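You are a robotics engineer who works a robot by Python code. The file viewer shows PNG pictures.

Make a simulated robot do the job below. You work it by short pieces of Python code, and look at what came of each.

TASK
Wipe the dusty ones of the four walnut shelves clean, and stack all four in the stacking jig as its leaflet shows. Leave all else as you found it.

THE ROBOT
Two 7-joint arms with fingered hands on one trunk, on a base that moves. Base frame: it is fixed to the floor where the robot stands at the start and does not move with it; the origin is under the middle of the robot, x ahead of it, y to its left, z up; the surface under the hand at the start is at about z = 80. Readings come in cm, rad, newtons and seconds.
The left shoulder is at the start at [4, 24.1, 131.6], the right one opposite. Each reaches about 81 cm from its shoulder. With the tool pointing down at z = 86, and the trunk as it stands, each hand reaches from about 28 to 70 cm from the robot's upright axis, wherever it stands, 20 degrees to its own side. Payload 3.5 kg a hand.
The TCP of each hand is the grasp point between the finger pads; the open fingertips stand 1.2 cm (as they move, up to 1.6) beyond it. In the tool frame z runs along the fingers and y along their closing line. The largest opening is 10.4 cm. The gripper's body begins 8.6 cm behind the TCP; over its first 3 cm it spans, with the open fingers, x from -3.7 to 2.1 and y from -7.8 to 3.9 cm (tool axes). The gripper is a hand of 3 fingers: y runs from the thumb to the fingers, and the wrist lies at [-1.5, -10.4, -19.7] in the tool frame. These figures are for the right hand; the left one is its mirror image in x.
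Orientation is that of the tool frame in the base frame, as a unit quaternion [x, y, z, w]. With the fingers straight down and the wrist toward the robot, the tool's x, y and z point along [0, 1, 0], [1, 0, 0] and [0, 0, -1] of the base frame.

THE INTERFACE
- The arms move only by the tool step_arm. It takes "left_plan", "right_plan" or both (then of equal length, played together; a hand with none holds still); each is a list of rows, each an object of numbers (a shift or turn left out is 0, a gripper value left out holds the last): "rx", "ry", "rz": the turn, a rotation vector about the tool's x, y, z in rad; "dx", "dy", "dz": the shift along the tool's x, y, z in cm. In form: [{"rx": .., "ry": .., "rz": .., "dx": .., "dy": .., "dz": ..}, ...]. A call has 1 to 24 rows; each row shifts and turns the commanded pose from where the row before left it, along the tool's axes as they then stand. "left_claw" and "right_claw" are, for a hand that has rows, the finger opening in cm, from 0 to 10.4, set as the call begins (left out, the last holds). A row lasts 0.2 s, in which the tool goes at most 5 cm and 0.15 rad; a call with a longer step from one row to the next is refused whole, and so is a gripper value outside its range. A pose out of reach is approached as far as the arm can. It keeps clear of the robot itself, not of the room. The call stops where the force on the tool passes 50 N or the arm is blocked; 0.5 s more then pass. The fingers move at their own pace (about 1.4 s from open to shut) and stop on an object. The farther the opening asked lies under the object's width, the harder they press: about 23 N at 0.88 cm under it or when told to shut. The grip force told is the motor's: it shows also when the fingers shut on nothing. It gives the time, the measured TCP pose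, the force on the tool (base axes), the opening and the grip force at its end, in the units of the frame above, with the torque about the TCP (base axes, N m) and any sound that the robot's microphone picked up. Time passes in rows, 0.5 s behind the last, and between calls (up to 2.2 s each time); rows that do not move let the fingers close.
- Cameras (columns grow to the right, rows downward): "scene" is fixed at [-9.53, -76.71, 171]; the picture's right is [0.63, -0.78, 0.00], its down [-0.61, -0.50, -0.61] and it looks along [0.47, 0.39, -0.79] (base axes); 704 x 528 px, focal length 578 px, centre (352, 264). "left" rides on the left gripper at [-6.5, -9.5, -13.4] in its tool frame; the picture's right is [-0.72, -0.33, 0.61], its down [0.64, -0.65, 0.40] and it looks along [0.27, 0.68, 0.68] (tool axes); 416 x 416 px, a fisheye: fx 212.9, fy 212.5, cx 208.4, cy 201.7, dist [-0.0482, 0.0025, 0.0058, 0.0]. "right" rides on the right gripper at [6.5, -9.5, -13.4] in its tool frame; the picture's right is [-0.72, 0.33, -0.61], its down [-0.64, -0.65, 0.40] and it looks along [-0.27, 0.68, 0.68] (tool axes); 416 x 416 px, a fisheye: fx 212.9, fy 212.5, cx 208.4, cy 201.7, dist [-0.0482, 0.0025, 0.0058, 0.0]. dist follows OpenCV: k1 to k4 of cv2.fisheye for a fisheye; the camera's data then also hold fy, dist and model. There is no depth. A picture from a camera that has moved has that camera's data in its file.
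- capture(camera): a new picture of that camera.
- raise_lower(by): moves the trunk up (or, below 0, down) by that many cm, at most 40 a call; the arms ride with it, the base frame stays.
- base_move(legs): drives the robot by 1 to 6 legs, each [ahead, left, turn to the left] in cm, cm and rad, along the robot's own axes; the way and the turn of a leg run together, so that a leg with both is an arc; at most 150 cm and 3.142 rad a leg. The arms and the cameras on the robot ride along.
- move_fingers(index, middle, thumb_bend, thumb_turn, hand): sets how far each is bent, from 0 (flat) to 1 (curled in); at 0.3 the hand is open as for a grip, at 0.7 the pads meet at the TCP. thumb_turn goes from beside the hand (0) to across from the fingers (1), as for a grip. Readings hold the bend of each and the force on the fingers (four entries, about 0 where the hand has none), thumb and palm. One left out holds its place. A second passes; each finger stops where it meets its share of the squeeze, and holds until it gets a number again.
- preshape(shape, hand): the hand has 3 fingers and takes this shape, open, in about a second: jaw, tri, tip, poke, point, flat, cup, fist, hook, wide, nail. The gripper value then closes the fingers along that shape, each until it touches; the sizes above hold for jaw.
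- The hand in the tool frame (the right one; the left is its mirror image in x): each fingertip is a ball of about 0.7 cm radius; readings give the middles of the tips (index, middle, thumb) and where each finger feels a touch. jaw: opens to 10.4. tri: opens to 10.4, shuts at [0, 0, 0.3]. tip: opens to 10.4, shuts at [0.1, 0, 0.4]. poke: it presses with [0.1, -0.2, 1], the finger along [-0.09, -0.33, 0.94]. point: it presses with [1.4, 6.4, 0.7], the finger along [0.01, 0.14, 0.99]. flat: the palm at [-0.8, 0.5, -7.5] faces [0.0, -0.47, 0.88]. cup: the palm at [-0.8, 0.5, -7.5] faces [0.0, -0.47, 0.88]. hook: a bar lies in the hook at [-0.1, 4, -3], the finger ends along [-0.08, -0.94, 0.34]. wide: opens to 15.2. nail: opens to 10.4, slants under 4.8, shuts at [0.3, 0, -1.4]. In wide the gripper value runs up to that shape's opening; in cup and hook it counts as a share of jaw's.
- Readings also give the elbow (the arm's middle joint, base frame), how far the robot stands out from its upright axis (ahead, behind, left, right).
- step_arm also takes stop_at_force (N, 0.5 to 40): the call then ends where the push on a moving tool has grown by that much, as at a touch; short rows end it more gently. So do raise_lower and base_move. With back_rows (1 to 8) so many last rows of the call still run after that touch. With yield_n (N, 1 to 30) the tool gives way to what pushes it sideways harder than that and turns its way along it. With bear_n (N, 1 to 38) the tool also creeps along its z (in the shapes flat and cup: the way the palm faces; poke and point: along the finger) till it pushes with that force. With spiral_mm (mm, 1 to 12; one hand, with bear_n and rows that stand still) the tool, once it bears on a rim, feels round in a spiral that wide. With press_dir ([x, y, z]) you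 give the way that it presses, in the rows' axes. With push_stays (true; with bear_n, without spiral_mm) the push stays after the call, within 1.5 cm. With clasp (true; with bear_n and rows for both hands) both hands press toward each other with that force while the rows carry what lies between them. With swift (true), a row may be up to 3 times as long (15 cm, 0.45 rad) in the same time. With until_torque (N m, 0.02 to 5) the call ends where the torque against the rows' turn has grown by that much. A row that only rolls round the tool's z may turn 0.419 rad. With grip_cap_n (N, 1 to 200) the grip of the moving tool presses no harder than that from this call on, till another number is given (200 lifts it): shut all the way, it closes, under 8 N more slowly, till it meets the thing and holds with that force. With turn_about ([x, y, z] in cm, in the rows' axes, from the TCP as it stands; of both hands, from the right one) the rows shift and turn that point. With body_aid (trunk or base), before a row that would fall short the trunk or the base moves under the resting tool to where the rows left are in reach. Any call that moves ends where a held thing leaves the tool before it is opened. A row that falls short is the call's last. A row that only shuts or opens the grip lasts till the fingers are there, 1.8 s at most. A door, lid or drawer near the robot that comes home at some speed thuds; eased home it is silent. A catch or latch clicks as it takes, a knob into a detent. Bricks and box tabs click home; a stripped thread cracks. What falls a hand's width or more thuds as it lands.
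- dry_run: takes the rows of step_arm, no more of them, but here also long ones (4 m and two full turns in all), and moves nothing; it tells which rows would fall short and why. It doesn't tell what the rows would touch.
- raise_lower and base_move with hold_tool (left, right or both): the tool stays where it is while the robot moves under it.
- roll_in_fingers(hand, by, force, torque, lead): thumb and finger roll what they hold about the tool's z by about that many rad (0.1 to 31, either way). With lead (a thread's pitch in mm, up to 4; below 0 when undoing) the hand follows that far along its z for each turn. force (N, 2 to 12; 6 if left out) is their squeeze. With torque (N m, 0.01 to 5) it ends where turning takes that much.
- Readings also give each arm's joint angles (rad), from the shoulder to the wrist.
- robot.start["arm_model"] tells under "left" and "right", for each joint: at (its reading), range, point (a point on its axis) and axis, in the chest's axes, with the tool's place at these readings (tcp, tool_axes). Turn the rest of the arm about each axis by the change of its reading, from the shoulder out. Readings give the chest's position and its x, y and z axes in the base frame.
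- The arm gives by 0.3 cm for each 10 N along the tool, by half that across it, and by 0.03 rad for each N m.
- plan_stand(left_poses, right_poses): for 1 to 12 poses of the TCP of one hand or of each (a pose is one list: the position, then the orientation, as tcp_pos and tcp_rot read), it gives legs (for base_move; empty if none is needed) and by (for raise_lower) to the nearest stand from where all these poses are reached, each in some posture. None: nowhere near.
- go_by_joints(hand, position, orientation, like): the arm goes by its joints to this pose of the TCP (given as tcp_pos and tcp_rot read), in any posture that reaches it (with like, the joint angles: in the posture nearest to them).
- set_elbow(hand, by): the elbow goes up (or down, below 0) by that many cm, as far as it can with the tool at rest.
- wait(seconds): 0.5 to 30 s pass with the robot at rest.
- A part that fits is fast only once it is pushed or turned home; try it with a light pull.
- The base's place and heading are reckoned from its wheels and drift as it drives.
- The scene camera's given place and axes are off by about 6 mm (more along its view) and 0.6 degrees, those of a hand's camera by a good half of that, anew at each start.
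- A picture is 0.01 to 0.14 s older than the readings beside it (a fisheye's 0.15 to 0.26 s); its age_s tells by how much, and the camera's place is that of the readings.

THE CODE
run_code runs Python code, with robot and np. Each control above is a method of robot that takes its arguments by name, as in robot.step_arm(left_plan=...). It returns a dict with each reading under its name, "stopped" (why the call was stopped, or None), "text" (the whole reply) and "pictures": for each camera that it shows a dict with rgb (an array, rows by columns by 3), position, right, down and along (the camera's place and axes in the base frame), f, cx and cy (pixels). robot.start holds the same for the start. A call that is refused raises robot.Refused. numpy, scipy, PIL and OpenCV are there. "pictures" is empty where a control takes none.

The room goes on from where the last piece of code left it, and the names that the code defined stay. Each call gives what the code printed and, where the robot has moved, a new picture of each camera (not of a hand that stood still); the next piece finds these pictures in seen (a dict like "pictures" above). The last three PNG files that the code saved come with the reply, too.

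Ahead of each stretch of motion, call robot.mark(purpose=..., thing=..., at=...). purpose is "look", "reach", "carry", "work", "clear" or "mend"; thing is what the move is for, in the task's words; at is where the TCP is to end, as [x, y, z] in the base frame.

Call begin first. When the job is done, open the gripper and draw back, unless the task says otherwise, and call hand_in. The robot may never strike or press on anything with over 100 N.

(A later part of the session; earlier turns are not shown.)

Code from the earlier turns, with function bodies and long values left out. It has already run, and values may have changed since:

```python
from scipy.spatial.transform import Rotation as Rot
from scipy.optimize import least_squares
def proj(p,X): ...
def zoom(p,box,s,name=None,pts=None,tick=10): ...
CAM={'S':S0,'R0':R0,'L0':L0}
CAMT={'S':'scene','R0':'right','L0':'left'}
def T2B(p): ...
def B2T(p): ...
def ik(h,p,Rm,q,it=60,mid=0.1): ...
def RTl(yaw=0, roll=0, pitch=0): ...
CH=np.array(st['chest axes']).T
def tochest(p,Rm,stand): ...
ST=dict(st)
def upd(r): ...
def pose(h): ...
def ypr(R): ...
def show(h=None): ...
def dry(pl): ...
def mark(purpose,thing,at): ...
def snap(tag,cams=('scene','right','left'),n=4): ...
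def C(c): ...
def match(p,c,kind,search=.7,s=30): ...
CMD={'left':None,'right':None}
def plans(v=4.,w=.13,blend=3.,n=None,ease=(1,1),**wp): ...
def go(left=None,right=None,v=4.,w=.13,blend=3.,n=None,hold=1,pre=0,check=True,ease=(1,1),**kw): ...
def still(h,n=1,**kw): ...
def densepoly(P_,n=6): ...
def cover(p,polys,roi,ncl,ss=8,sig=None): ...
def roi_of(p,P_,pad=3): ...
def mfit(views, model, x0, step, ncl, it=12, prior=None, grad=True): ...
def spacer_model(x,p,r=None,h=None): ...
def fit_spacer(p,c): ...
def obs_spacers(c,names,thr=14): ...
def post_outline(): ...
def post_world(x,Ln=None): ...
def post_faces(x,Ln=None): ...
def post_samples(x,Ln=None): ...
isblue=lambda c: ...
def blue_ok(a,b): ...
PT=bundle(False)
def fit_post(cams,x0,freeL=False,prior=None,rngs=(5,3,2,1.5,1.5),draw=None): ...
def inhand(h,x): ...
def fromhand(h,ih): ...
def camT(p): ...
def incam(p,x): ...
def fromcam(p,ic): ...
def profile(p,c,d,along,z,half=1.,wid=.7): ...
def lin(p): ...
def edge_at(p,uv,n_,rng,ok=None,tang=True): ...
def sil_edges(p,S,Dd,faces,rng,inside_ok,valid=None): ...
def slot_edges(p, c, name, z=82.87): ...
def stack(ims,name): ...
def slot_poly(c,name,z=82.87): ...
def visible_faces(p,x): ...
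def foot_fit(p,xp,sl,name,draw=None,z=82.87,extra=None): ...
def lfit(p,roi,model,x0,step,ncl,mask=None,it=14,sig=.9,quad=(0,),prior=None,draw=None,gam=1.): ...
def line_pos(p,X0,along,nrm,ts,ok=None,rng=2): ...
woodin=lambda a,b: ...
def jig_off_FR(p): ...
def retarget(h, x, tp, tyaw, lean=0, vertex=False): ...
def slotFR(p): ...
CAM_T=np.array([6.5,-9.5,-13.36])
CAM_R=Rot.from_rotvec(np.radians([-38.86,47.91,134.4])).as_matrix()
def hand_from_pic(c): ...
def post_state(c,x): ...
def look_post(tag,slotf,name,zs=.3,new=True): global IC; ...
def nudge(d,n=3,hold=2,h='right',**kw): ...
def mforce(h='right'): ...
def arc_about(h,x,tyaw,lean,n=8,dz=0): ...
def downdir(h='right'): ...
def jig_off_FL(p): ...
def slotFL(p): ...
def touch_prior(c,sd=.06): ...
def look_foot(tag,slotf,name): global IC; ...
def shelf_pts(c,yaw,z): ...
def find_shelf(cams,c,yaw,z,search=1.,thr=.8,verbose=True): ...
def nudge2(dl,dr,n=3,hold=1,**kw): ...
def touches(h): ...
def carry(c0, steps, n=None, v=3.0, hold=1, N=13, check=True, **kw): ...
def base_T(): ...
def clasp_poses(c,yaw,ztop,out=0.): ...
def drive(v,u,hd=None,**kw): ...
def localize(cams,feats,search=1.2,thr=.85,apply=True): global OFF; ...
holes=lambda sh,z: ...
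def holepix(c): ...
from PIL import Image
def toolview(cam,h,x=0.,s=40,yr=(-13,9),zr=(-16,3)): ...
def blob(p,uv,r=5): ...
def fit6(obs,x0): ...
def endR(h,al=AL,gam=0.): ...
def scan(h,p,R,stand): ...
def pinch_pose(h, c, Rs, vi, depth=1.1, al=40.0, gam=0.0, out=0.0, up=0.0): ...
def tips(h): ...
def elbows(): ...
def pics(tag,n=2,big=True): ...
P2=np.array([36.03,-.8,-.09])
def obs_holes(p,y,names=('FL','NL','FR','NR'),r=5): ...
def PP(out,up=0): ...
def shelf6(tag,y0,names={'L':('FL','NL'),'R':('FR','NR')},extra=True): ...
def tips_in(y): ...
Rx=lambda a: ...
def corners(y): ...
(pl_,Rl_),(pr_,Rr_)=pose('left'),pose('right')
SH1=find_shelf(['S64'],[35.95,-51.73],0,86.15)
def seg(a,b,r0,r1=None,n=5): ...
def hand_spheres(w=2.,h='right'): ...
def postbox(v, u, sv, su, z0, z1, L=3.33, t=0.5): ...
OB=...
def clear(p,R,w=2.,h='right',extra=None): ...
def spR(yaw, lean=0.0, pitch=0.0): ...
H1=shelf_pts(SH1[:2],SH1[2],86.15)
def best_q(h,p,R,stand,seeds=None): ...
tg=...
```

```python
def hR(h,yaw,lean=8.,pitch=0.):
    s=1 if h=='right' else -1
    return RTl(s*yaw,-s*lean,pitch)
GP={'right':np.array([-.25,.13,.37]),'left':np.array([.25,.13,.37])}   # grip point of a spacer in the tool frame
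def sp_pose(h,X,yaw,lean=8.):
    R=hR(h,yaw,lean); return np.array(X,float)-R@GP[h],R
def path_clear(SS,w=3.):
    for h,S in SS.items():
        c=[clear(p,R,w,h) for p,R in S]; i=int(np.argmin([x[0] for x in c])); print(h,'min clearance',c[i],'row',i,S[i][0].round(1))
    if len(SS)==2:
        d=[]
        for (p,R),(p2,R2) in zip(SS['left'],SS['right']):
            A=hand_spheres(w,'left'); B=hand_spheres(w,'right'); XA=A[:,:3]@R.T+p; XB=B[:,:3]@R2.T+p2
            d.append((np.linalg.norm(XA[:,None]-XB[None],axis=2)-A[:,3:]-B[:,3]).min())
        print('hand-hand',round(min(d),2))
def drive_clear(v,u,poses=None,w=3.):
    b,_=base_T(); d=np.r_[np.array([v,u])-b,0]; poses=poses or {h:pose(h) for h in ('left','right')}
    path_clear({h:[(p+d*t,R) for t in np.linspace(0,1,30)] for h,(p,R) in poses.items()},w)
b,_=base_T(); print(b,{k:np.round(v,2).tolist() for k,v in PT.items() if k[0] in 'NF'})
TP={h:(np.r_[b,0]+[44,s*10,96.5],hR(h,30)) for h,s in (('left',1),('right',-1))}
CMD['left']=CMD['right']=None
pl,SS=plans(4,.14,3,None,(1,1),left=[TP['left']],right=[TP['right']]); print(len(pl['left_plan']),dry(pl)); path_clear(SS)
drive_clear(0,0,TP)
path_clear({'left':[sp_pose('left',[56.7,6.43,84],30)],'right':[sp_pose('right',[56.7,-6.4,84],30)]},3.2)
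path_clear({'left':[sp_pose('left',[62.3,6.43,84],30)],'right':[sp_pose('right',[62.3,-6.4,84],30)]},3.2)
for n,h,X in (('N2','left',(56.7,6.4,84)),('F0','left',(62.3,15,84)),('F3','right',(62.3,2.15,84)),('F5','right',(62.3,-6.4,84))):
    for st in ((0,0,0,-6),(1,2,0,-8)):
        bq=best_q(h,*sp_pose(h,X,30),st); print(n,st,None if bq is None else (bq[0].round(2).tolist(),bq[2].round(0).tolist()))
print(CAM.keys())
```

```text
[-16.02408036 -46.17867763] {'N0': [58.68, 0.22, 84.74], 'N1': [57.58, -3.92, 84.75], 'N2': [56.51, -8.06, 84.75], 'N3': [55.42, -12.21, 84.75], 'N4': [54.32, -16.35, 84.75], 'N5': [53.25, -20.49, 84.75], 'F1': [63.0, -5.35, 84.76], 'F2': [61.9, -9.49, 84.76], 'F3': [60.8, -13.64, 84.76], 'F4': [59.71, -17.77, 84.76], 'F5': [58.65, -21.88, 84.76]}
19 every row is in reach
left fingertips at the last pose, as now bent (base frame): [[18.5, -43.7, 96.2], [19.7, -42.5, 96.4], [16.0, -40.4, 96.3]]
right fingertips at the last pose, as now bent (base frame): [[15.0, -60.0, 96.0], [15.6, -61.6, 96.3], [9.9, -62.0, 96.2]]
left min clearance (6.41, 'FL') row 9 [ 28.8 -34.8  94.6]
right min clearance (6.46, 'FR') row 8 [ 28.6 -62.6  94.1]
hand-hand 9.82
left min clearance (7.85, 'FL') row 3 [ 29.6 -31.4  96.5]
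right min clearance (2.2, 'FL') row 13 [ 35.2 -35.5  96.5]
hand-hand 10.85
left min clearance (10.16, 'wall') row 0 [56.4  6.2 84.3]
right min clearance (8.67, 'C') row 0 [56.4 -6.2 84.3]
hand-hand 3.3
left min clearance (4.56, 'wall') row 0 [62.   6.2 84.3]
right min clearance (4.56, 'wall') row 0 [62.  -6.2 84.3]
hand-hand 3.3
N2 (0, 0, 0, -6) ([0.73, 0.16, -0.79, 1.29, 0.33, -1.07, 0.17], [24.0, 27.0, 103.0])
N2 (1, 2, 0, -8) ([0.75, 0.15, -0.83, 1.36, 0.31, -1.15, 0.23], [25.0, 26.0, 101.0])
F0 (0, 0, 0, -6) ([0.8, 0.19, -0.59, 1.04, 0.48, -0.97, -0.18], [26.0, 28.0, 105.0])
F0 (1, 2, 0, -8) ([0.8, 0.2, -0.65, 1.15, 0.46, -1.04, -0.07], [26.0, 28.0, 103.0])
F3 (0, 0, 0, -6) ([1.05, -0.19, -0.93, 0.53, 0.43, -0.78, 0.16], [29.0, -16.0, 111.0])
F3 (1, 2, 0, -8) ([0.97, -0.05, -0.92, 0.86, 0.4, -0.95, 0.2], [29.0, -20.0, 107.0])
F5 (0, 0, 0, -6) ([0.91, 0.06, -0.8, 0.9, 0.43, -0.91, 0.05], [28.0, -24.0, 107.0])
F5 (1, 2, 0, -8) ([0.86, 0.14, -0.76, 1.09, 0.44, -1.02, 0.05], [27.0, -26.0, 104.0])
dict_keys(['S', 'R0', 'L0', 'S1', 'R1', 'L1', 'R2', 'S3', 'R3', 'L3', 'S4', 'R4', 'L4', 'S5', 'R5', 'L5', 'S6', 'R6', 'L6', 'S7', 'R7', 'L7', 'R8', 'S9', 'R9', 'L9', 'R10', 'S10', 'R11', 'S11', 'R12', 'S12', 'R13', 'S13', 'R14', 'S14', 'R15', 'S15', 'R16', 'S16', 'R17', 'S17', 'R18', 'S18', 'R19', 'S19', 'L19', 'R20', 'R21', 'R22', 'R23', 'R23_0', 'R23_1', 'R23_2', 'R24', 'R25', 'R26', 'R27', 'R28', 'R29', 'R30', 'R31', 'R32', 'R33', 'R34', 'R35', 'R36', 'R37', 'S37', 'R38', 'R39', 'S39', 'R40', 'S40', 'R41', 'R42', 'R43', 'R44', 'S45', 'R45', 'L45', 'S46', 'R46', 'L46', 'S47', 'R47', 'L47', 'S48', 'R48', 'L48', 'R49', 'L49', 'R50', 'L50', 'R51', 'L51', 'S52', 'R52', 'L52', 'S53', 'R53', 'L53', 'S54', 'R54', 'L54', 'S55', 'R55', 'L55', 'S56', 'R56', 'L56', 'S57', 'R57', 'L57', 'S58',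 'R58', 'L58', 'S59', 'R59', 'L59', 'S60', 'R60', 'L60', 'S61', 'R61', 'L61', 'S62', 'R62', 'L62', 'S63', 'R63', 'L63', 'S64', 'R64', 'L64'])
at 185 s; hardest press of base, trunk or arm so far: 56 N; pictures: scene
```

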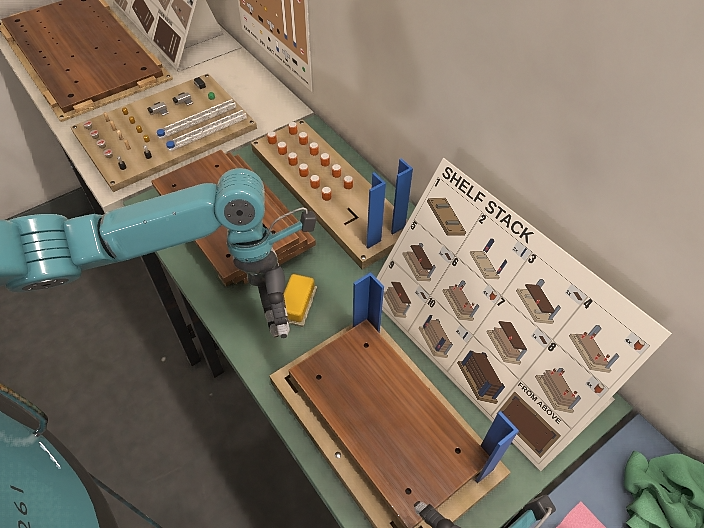

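```python
SP={k:B2T(v) for k,v in PT.items() if k[0] in 'NF' and k[1].isdigit()}; SP['F0']=SP['F1']+SP['N0']-SP['N1']
print({k:v.round(2).tolist() for k,v in SP.items()})
TP={h:(np.r_[b,0]+[43,s*10,96.5],hR(h,30)) for h,s in (('left',1),('right',-1))}
mark('reach','spacers',[42,-10,90.5])
r=go(left=[TP['left']],right=[TP['right']],v=4,w=.14,hold=0,left_claw=3.2,right_claw=3.2,ease=(0,1)); elbows()
drive(-1,0,0)
r=upd(robot.raise_lower(by=-6)); CMD['left']=CMD['right']=None
show(); elbows(); pics(65,4)
tops=lambda names:[(n,SP[n],'top') for n in names]
localize(['L65','R65'],holes(P2,87.5)+tops(SP))
```

```text
{'N0': [56.73, 15.0, 84.74], 'N1': [56.71, 10.72, 84.75], 'N2': [56.72, 6.44, 84.75], 'N3': [56.71, 2.15, 84.75], 'N4': [56.69, -2.13, 84.75], 'N5': [56.69, -6.41, 84.75], 'F1': [62.32, 10.7, 84.76], 'F2': [62.3, 6.42, 84.76], 'F3': [62.27, 2.13, 84.76], 'F4': [62.26, -2.15, 84.76], 'F5': [62.27, -6.39, 84.76], 'F0': [62.33, 14.99, 84.75]}
elbows rel. base [array([ 22.,  40., 113.]), array([ 22., -40., 113.])] ['hardest press of base, trunk or arm so far: 56 N']
base (array([-0.88601088,  0.29277223]), np.float64(0.09492940202889229)) None t 192.1
left [42.1  10.21 90.72] ypr [-30.    7.7   0.2] F [-1.1 -0.7  0.2] Tq [0.0, 0.0, 0.0] open 3.19 grip 0.0 ff [0.0, 0.0, 0.0, 0.0, 0.1, 0.1]
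    q [0.541, 0.492, -0.855, 2.103, 0.297, -1.438, 0.443] elbow [ 18.1  36.8 102.1]
right [42.44 -9.7  90.65] ypr [29.7 -8.3 -0. ] F [-0.6 -0.5  0.7] Tq [-0.01, 0.0, 0.01] open 3.35 grip 0.0 ff [0.1, 0.0, 0.0, 0.0, 0.0, 0.1]
    q [0.538, 0.496, -0.852, 2.1, 0.29, -1.436, 0.442] elbow [ 18.4 -35.8 101.9]
    stopped: None t 193.4 []
elbows rel. base [array([ 19.,  36., 102.]), array([ 19., -36., 102.])] ['hardest press of base, trunk or arm so far: 56 N']
   L65 FL [0.34 0.34] 0.98
   L65 NL [0.28 0.34] 0.98
   L65 FR [0.29 0.26] 0.96
   L65 N4 [0.38 0.34] 1
   L65 N5 [0.34 0.34] 1
   L65 F4 [0.36 0.33] 1
   L65 F5 [0.39 0.25] 1
   R65 FL [0.1  0.71] 0.97
   R65 NL [0.01 0.62] 0.97
   R65 FR [0.08 0.58] 0.87
   R65 NR [0.06 0.52] 0.89
   R65 N1 [0.07 0.78] 1
   R65 N2 [0.05 0.77] 1
   R65 N3 [0.03 0.74] 1
   R65 N4 [0.07 0.74] 1
   R65 F1 [0.05 0.83] 1
   R65 F2 [0.09 0.81] 1
   R65 F3 [0.08 0.78] 1
shift [-0.14 -0.66] turn -0.35 res 0.51
at 193 s; hardest press of base, trunk or arm so far: 56 N; pictures: scene, right, left, s.png, h.png
```

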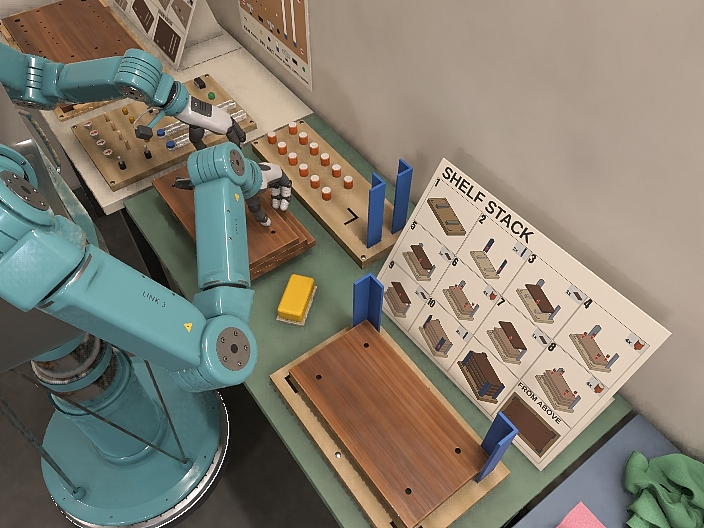

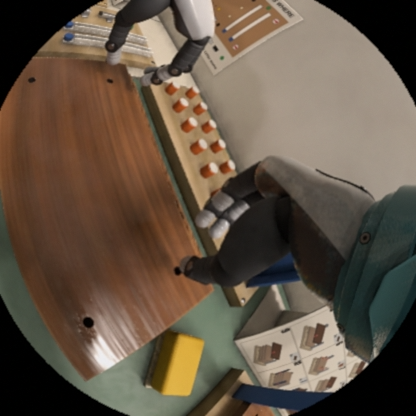

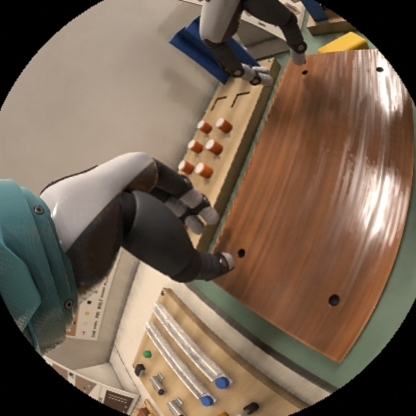

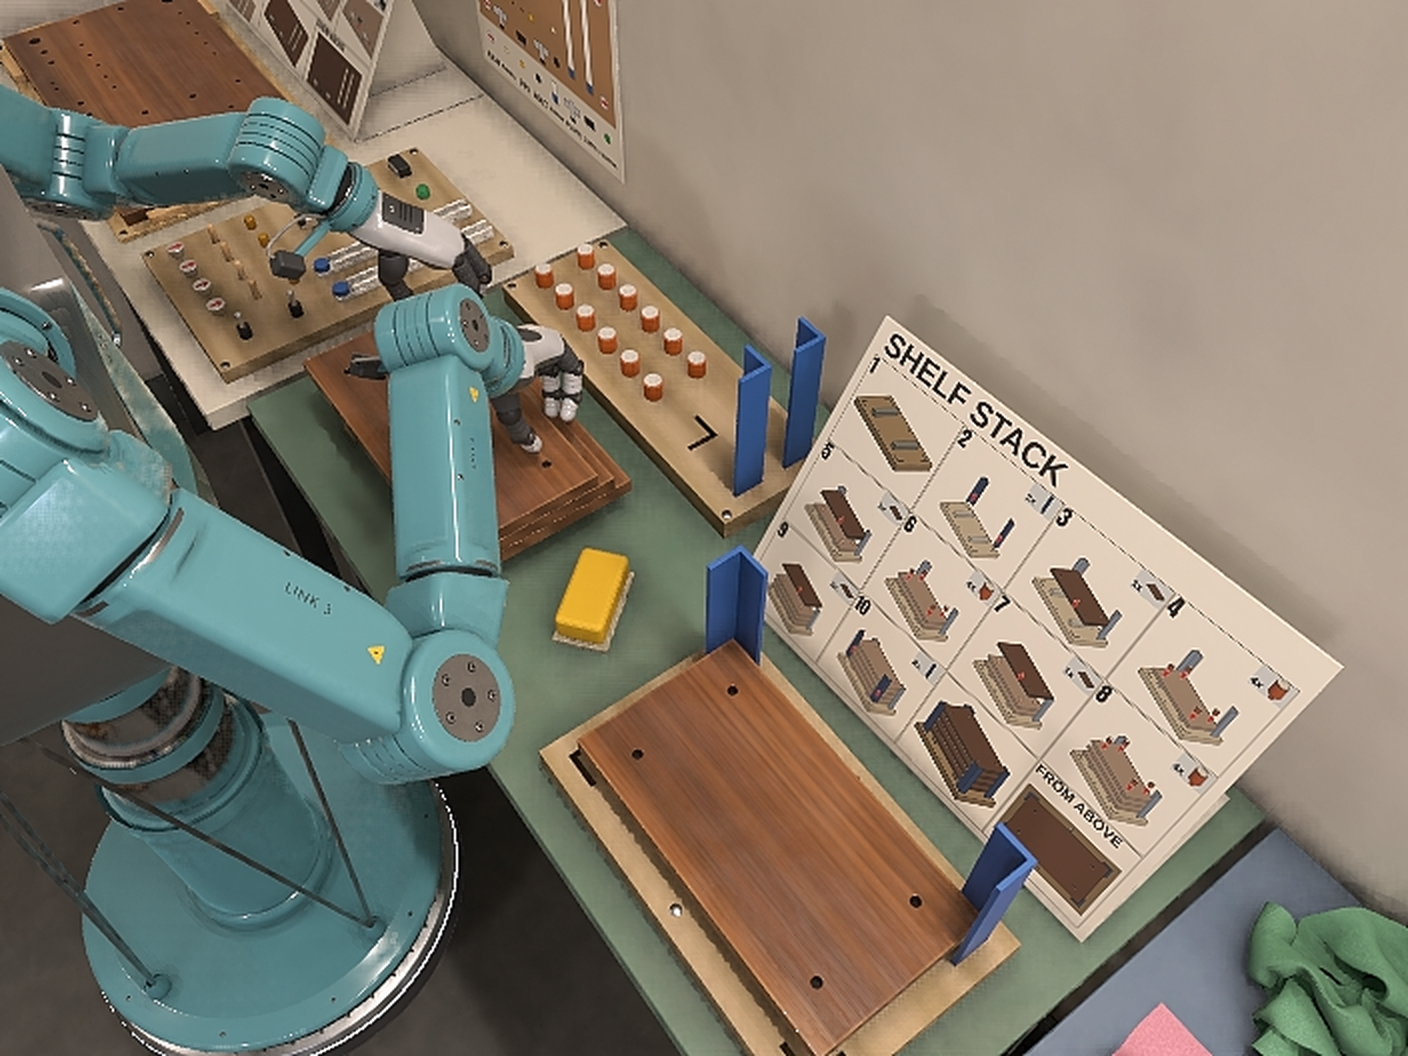

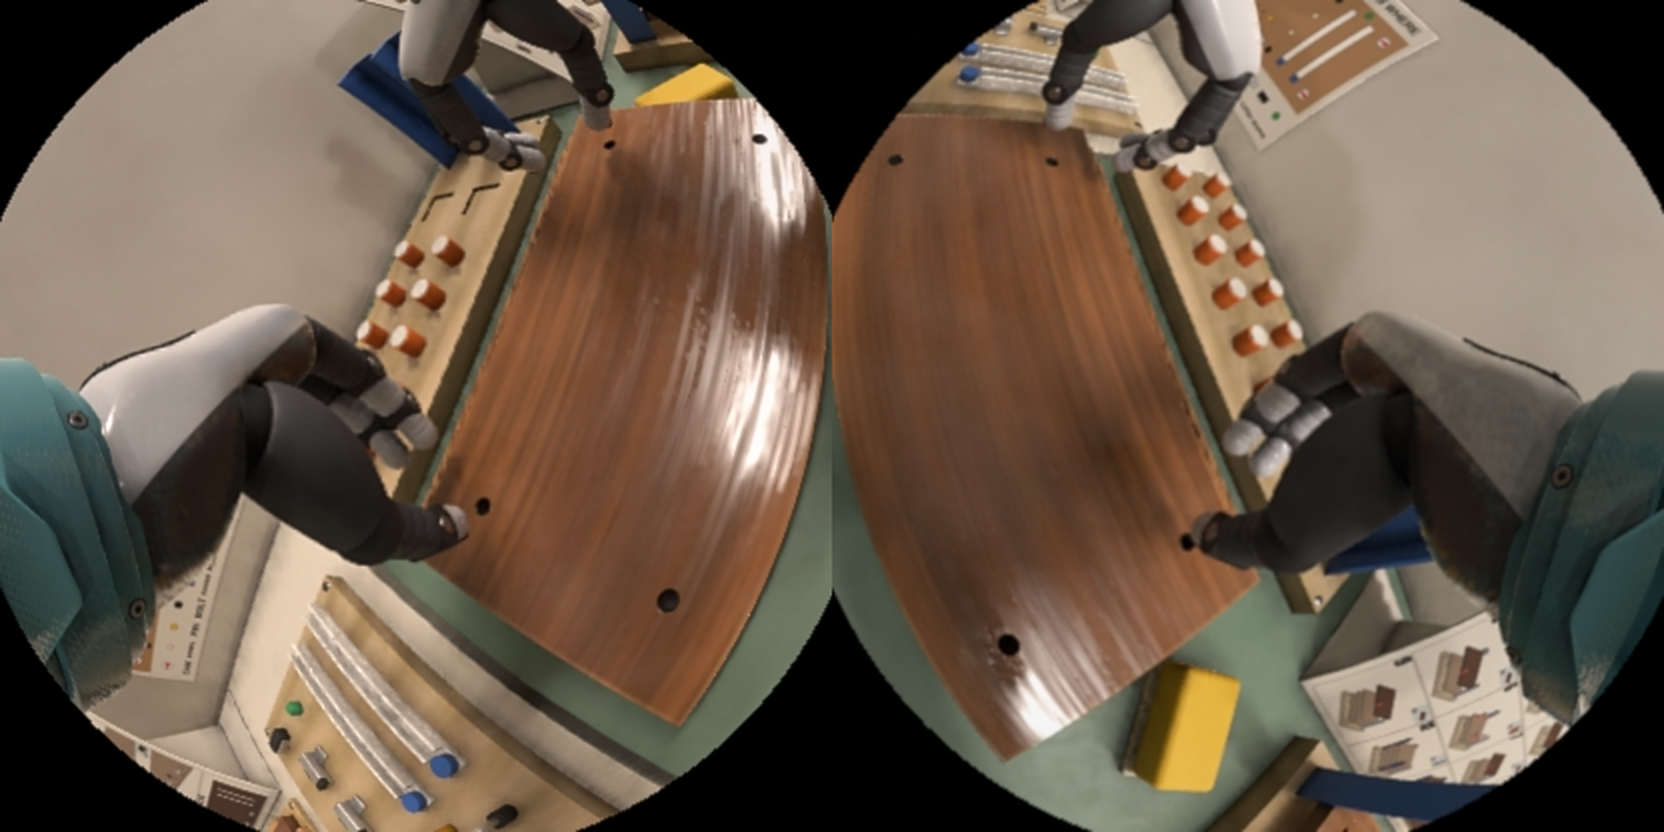

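```python
CAM_TL=CAM_T*[-1,1,1]
def _Rc(right,down,along):
    M=np.array([right,down,along]).T; U,_,Vt=np.linalg.svd(M); return U@Vt
print(CAM_T,CAM_R.round(4))
Mx=np.diag([-1.,1,1]); CAM_RL=Mx@CAM_R@np.diag([-1.,1,1]); print(CAM_RL.round(3).T)
for c in ('L65','R65'):
    h=CAMT[c]; p,R=hand_from_pic(c); print(c,(p-pose(h)[0]).round(2),np.degrees(Rot.from_matrix(R@pose(h)[1].T).as_rotvec()).round(2))
def occl(cam,X,r=0.,tag=None):
    o=B2T(cam['position']); d=np.array(X)-o; L=np.linalg.norm(d); d=d/L
    for h in ('left','right'):
        p,R=pose(h); S=hand_spheres(max(ST[h+'_opening'],1.6),h); Y=S[:,:3]@R.T+p-o; t=Y@d
        m=(t>3)&(t<L)&(np.linalg.norm(Y-t[:,None]*d,axis=1)<S[:,3]+r*t/L)
        if m.any(): return True
    return False
def selfloc(c,feats,search=.8,maxd=40,verbose=True,sz=.12):
    p=C(c); obs=[]; h=CAMT[c]
    for n,X,kind in feats:
        X=np.array(X,float); uv=proj(p,T2B(X))
        if np.hypot(uv[0]-208,uv[1]-202)>200 or not(10<uv[0]<406 and 10<uv[1]<406) or np.linalg.norm(T2B(X)-p['position'])>maxd: continue
        if kind=='top':
            if occl(p,X,.9) or occl(p,X-[0,0,1.6],.7): continue
            q,sc=match(p,X,'top',search)
            if sc<.6: continue
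            q,r=fit_spacer(p,q)
            if r>17: continue
        else:
            if occl(p,X,.3): continue
            q,sc=match(p,X,kind,search)
            if sc<.85: continue
        obs.append((n,X,proj(p,T2B(q)),q))
    p0,R0=hand_from_pic(c); X=np.array([o[1] for o in obs]); UV=np.array([o[2] for o in obs])
    def f(y):
        Xc=Rot.from_rotvec(y[3:]).inv().apply(X-p0-y[:3])+p0
        return np.r_[(proj(p,T2B(Xc))-UV).ravel()/.35,y[:2]/.6,y[2]/sz,y[3:5]/.003,y[5]/.005]
    so=least_squares(f,np.zeros(6),loss='soft_l1',x_scale=[1,1,1,.03,.03,.03]); y=so.x
    if verbose: print(c,[o[0] for o in obs],'shift',y[:3].round(2),'turn',np.degrees(y[3:]).round(2),'res px',(np.abs(so.fun[:-6]).max()*.35).round(2))
    return p0+y[:3],Rot.from_rotvec(y[3:]).as_matrix()@R0
TRAY=set(SP)
def trayfeats(): return [(n,SP[n],'top') for n in sorted(TRAY)]
PILE=holes(P2,87.5)
def set_true(tag,feats,hs=('left','right'),**kw):
    for h in hs:
        CMD[h]=selfloc(h[0].upper()+str(tag),feats,**kw); print('   ',h,CMD[h][0].round(2),ypr(CMD[h][1]).round(1))
set_true(65,trayfeats()+PILE)
GZ=.75
def over(h,n,dz,yaw=30,lean=8): return sp_pose(h,SP[n]+[0,0,dz-GZ],yaw,lean)
Wl=[over('left','N2',6.2)+(2.5,),over('left','N2',2.8)]; Wr=[over('right','N5',6.2)+(2.5,),over('right','N5',2.8)]
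for W in (Wl,Wr): W[0][0][0]-=3
pl,SS=plans(3.5,.13,3,None,(1,1),left=Wl,right=Wr); path_clear(SS,3.2)
mark('reach','spacers',Wr[-1][0])
r=go(left=Wl,right=Wr,v=3.5,hold=2); show(); elbows(); pics(66,4); set_true(66,trayfeats()+PILE)
print([w[-1][0].round(2) for w in (Wl,Wr)])
```

```text
[  6.5   -9.5  -13.36] [[-0.7194 -0.6404 -0.2688]
 [ 0.326  -0.6531  0.6835]
 [-0.6133  0.4041  0.6786]]
[[-0.719 -0.326  0.613]
 [ 0.64  -0.653  0.404]
 [ 0.269  0.684  0.679]]
L65 [0.05 0.02 0.11] [ 0.06  0.06 -0.11]
R65 [-0.17  0.26 -0.12] [ 0.29 -0.14  0.12]
L65 ['F4', 'N3', 'N4', 'N5', 'FL', 'NL', 'FR'] shift [-0.18  0.28 -0.07] turn [-0.06 -0.03  0.29] res px 0.33
    left [41.87  9.9  90.76] [-30.1   7.7   0.2]
R65 ['F3', 'N1', 'N2', 'N3', 'N4', 'FL', 'FR', 'NR'] shift [ 0.16  0.01 -0.05] turn [-0.13 -0.04  0.01] res px 0.76
    right [ 42.22 -10.04  90.48] [29.4 -8.2  0.2]
left min clearance (10.14, 'wall') row 6 [56.5  6.2 87.1]
right min clearance (9.02, 'C') row 6 [56.4 -6.2 87.1]
hand-hand 3.31
left [56.75  5.82 86.94] ypr [-30.3   8.1   0.2] F [ 0.   0.  -0.7] Tq [0.0, 0.0, 0.0] open 3.19 grip 0.0 ff [0.0, 0.0, 0.0, 0.1, 0.0, 0.1]
    q [0.812, 0.202, -0.857, 1.347, 0.372, -1.117, 0.227] elbow [ 25.5  27.9 105. ]
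right [56.26 -6.42 87.08] ypr [29.9 -8.2 -0.2] F [ 0.4 -0.7 -0.4] Tq [0.01, 0.03, 0.0] open 3.34 grip 0.1 ff [0.1, 0.1, 0.0, 0.1, 0.0, 0.1]
    q [0.808, 0.209, -0.855, 1.36, 0.375, -1.129, 0.225] elbow [ 25.3 -28.3 104.8]
    stopped: None t 195.9 []
elbows rel. base [array([ 26.,  28., 105.]), array([ 26., -28., 105.])] ['hardest press of base, trunk or arm so far: 56 N']
L66 ['N0', 'N3', 'N4', 'N5'] shift [-0.3   0.29  0.07] turn [-0.07  0.    0.21] res px 0.15
    left [56.42  6.25 87.21] [-30.1   8.1   0.2]
R66 ['N2', 'N3', 'N4'] shift [-0.09  0.18  0.07] turn [ 0.   -0.    0.09] res px 0.17
    right [56.26 -6.25 86.97] [29.9 -8.1 -0.2]
[array([56.45,  6.25, 87.13]), array([56.43, -6.21, 87.13])]
at 196 s; hardest press of base, trunk or arm so far: 56 N; pictures: scene, right, left, s.png, h.png
```

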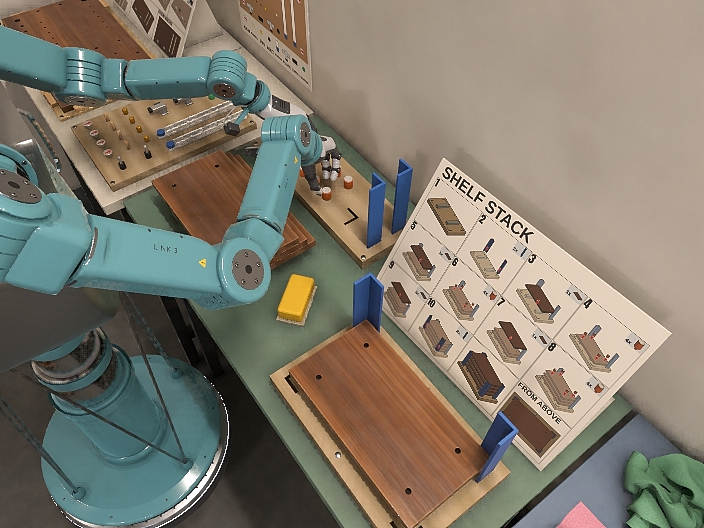

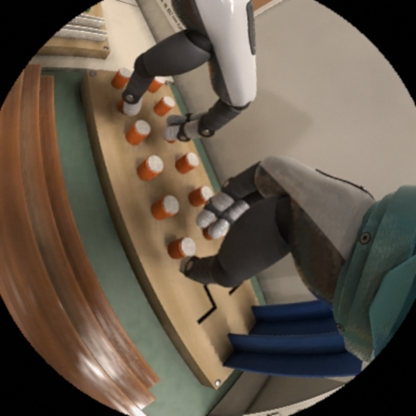

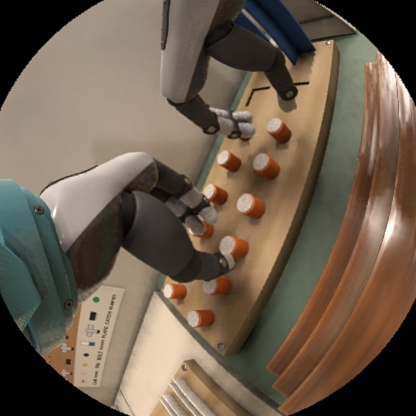

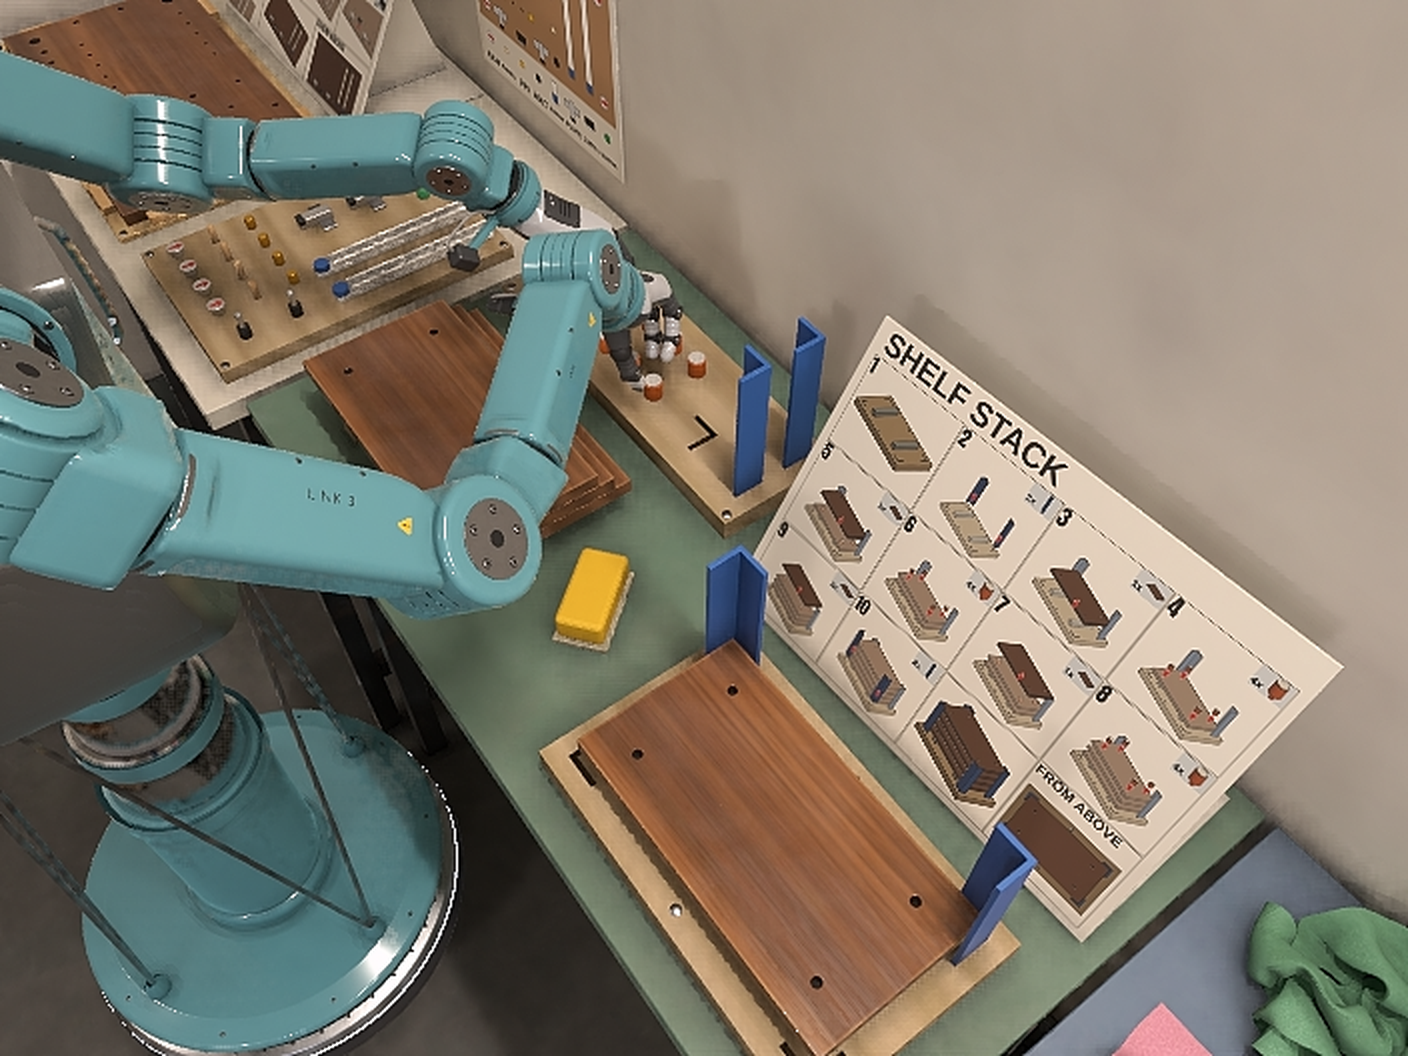

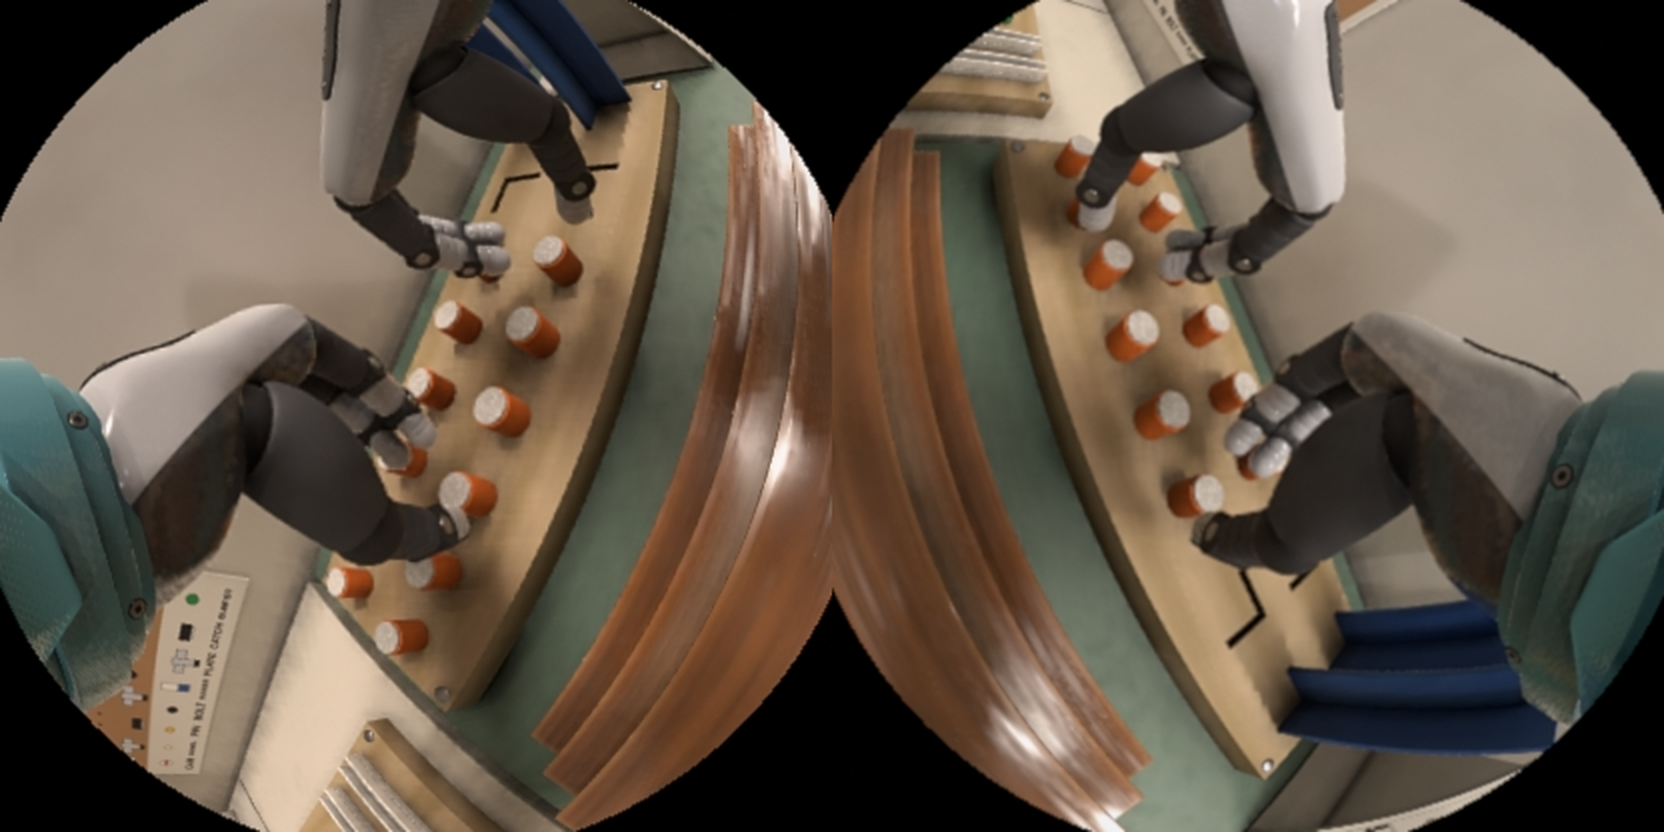

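```python
mark('reach','spacers',over('right','N5',0)[0])
r=go(left=[over('left','N2',0)],right=[over('right','N5',0)],n=4,hold=0,check=False)
r=still('both',1,left_claw=0,right_claw=0,grip_cap_n=10)
show(); print(ST['left_fingertips'],ST['right_fingertips']); snap(67,('left','right'),4)
def hz(tag,box=(150,190,270,300),s=7,pts=None):
    a=zoom(C('L%s'%tag),box,s,pts=None if pts is None else pts[0]); b=zoom(C('R%s'%tag),box,s,pts=None if pts is None else pts[1]); Image.fromarray(np.hstack([a,b])).save('a.png')
hz(67)
```

```text
left [56.71  5.79 84.2 ] ypr [-30.3   8.3  -0.3] F [-0.1 -0.3  0.6] Tq [-0.01, 0.0, 0.01] open 0.99 grip 7.8 ff [4.0, 2.6, 0.1, 0.0, 6.0, 0.0]
    q [0.791, 0.182, -0.867, 1.264, 0.354, -1.042, 0.216] elbow [ 25.1  27.7 104.6]
right [56.47 -6.5  84.45] ypr [29.9 -8.2 -0.2] F [-0.4  0.1  0.5] Tq [0.01, 0.03, -0.01] open 1.35 grip 6.8 ff [4.3, 3.2, 0.0, 0.1, 6.6, 0.0]
    q [0.787, 0.192, -0.862, 1.281, 0.358, -1.049, 0.213] elbow [ 24.8 -27.8 104.3]
    stopped: None t 199.4 ['left_touch: [[-0.3, 0.61, 0.43], [0.99, 0.9, 0.29], [0.11, -0.91, 0.33]]', 'right_touch: [[0.29, 0.82, 0.4], [-0.79, 0.85, 0.34], [-0.09, -1.0, 0.3]]']
[[-0.71, 0.89, 0.39], [1.16, 1.26, 0.42], [-0.07, -1.49, 0.36]] [[0.65, 1.29, 0.42], [-1.07, 1.23, 0.39], [0.09, -1.5, 0.28]]
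at 199 s; hardest press of base, trunk or arm so far: 56 N; pictures: scene, right, left, a.png
```

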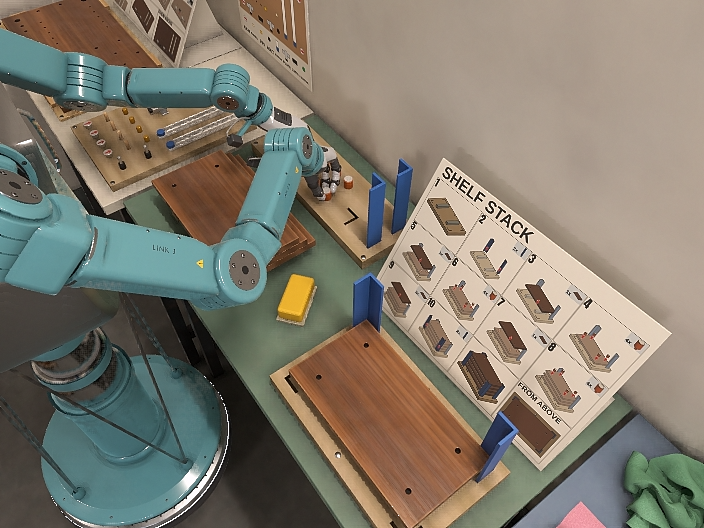

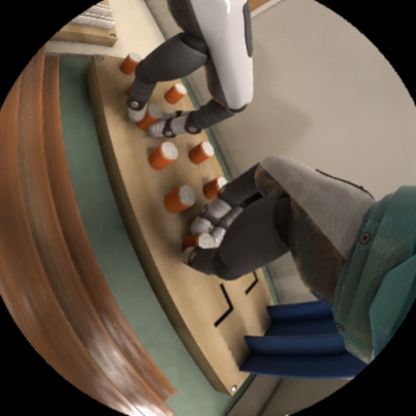

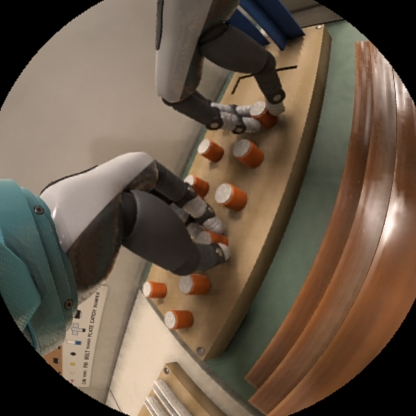

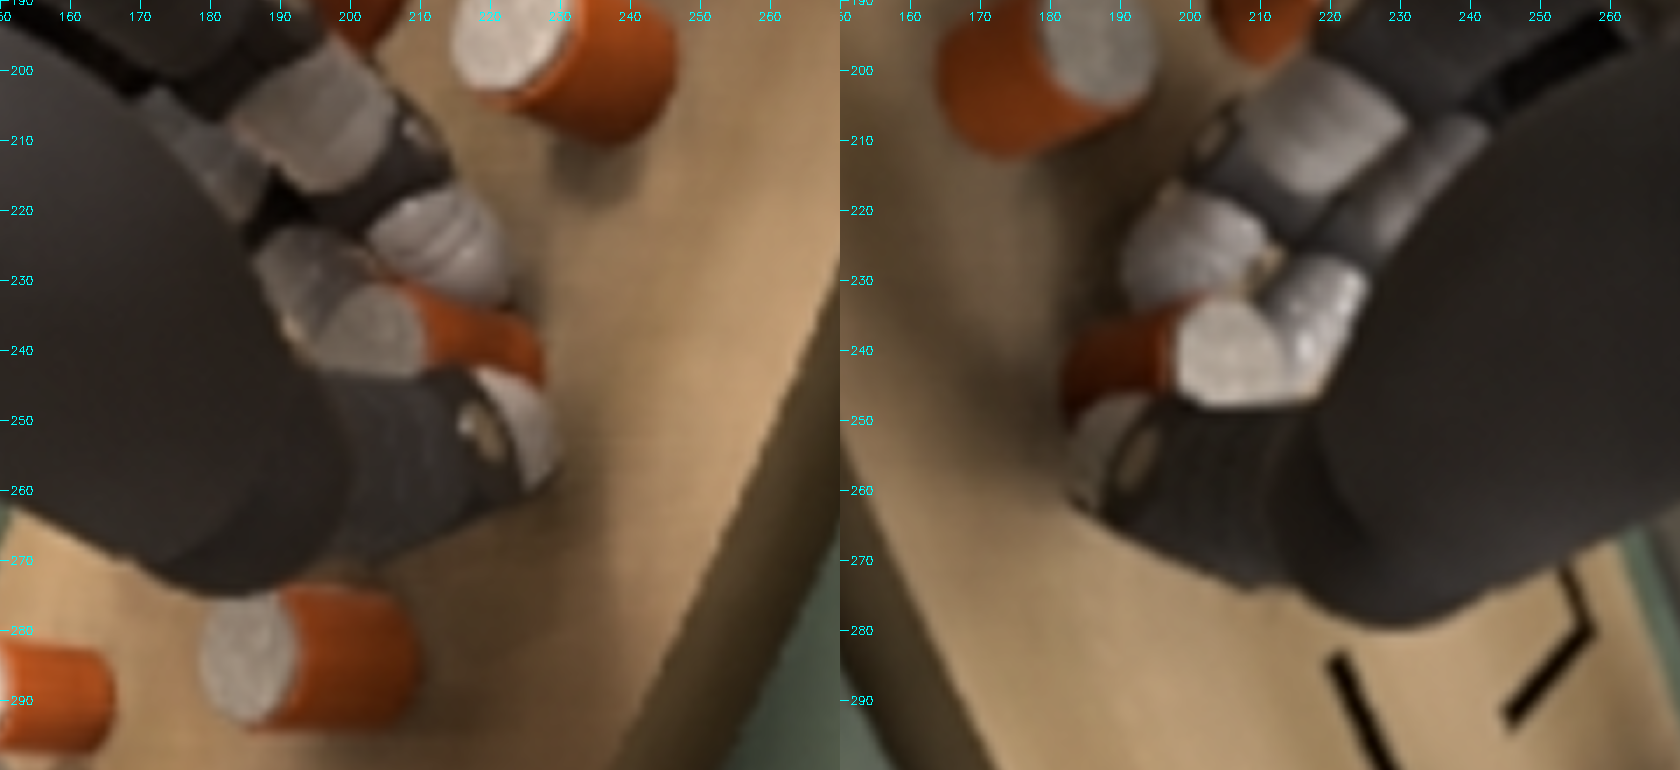

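```python
TRAY-= {'N2','N5'}
set_true(67,trayfeats()+PILE)
HELD={}
def note_held(h,n):
    p,R=CMD[h]; HELD[h]=(R.T@(SP[n]-[0,0,2.12]-p),R.T@np.array([0,0,1.])); print(h,'foot in tool',HELD[h][0].round(2),'grip point',(R.T@(SP[n]-[0,0,GZ]-p)).round(2))
note_held('left','N2'); note_held('right','N5')
mark('carry','spacers',CMD['right'][0]+[0,0,3])
r=go(**{h:[(CMD[h][0]+[0,0,3.],CMD[h][1])] for h in ('left','right')},n=5,hold=2,check=False)
show(); print(ST['left_fingertips'],ST['right_fingertips']); snap(68,n=6); hz(68)
a=zoom(C('L68'),(235,70,325,160),9); b=zoom(C('R68'),(95,70,185,160),9); Image.fromarray(np.hstack([a,b])).save('b.png')
```

```text
L67 ['N3', 'N4'] shift [-0.09  0.23  0.08] turn [-0.02 -0.   -0.02] res px 0.16
    left [56.44  6.11 84.26] [-30.3   8.1  -0.3]
R67 ['N3', 'N4'] shift [-0.14  0.2   0.08] turn [ 0.02 -0.    0.02] res px 0.18
    right [56.45 -6.28 84.35] [29.8 -8.2 -0.2]
left foot in tool [0.19 0.08 1.67] grip point [0.38 0.07 0.31]
right foot in tool [0.02 0.15 1.73] grip point [-0.17  0.15  0.37]
left [56.53  5.8  87.17] ypr [-30.3   8.3  -0.3] F [ 0.8 -0.1 -0.5] Tq [0.02, -0.02, 0.03] open 1.13 grip 10.1 ff [5.4, 3.7, 0.1, 0.0, 8.4, 0.1]
    q [0.815, 0.197, -0.852, 1.346, 0.374, -1.133, 0.222] elbow [ 25.8  28.  104.8]
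right [56.52 -6.48 87.32] ypr [29.9 -8.2 -0.2] F [ 0.5  0.2 -0.4] Tq [0.04, 0.01, 0.04] open 1.33 grip 7.4 ff [3.7, 3.3, 0.0, 0.0, 6.3, 0.0]
    q [0.812, 0.208, -0.846, 1.363, 0.377, -1.14, 0.218] elbow [ 25.1 -28.5 104.8]
    stopped: None t 201.0 ['left_touch: [[-0.26, 0.52, 0.4], [0.98, 0.87, 0.42], [0.07, -0.96, 0.28]]', 'right_touch: [[0.2, 0.93, 0.43], [-0.8, 0.77, 0.4], [-0.09, -0.88, 0.29]]']
[[-0.71, 0.89, 0.39], [1.14, 1.29, 0.42], [0.02, -1.34, 0.3]] [[0.6, 1.23, 0.48], [-1.07, 1.23, 0.39], [0.01, -1.49, 0.24]]
at 201 s; hardest press of base, trunk or arm so far: 56 N; pictures: scene, right, left, a.png, b.png
```

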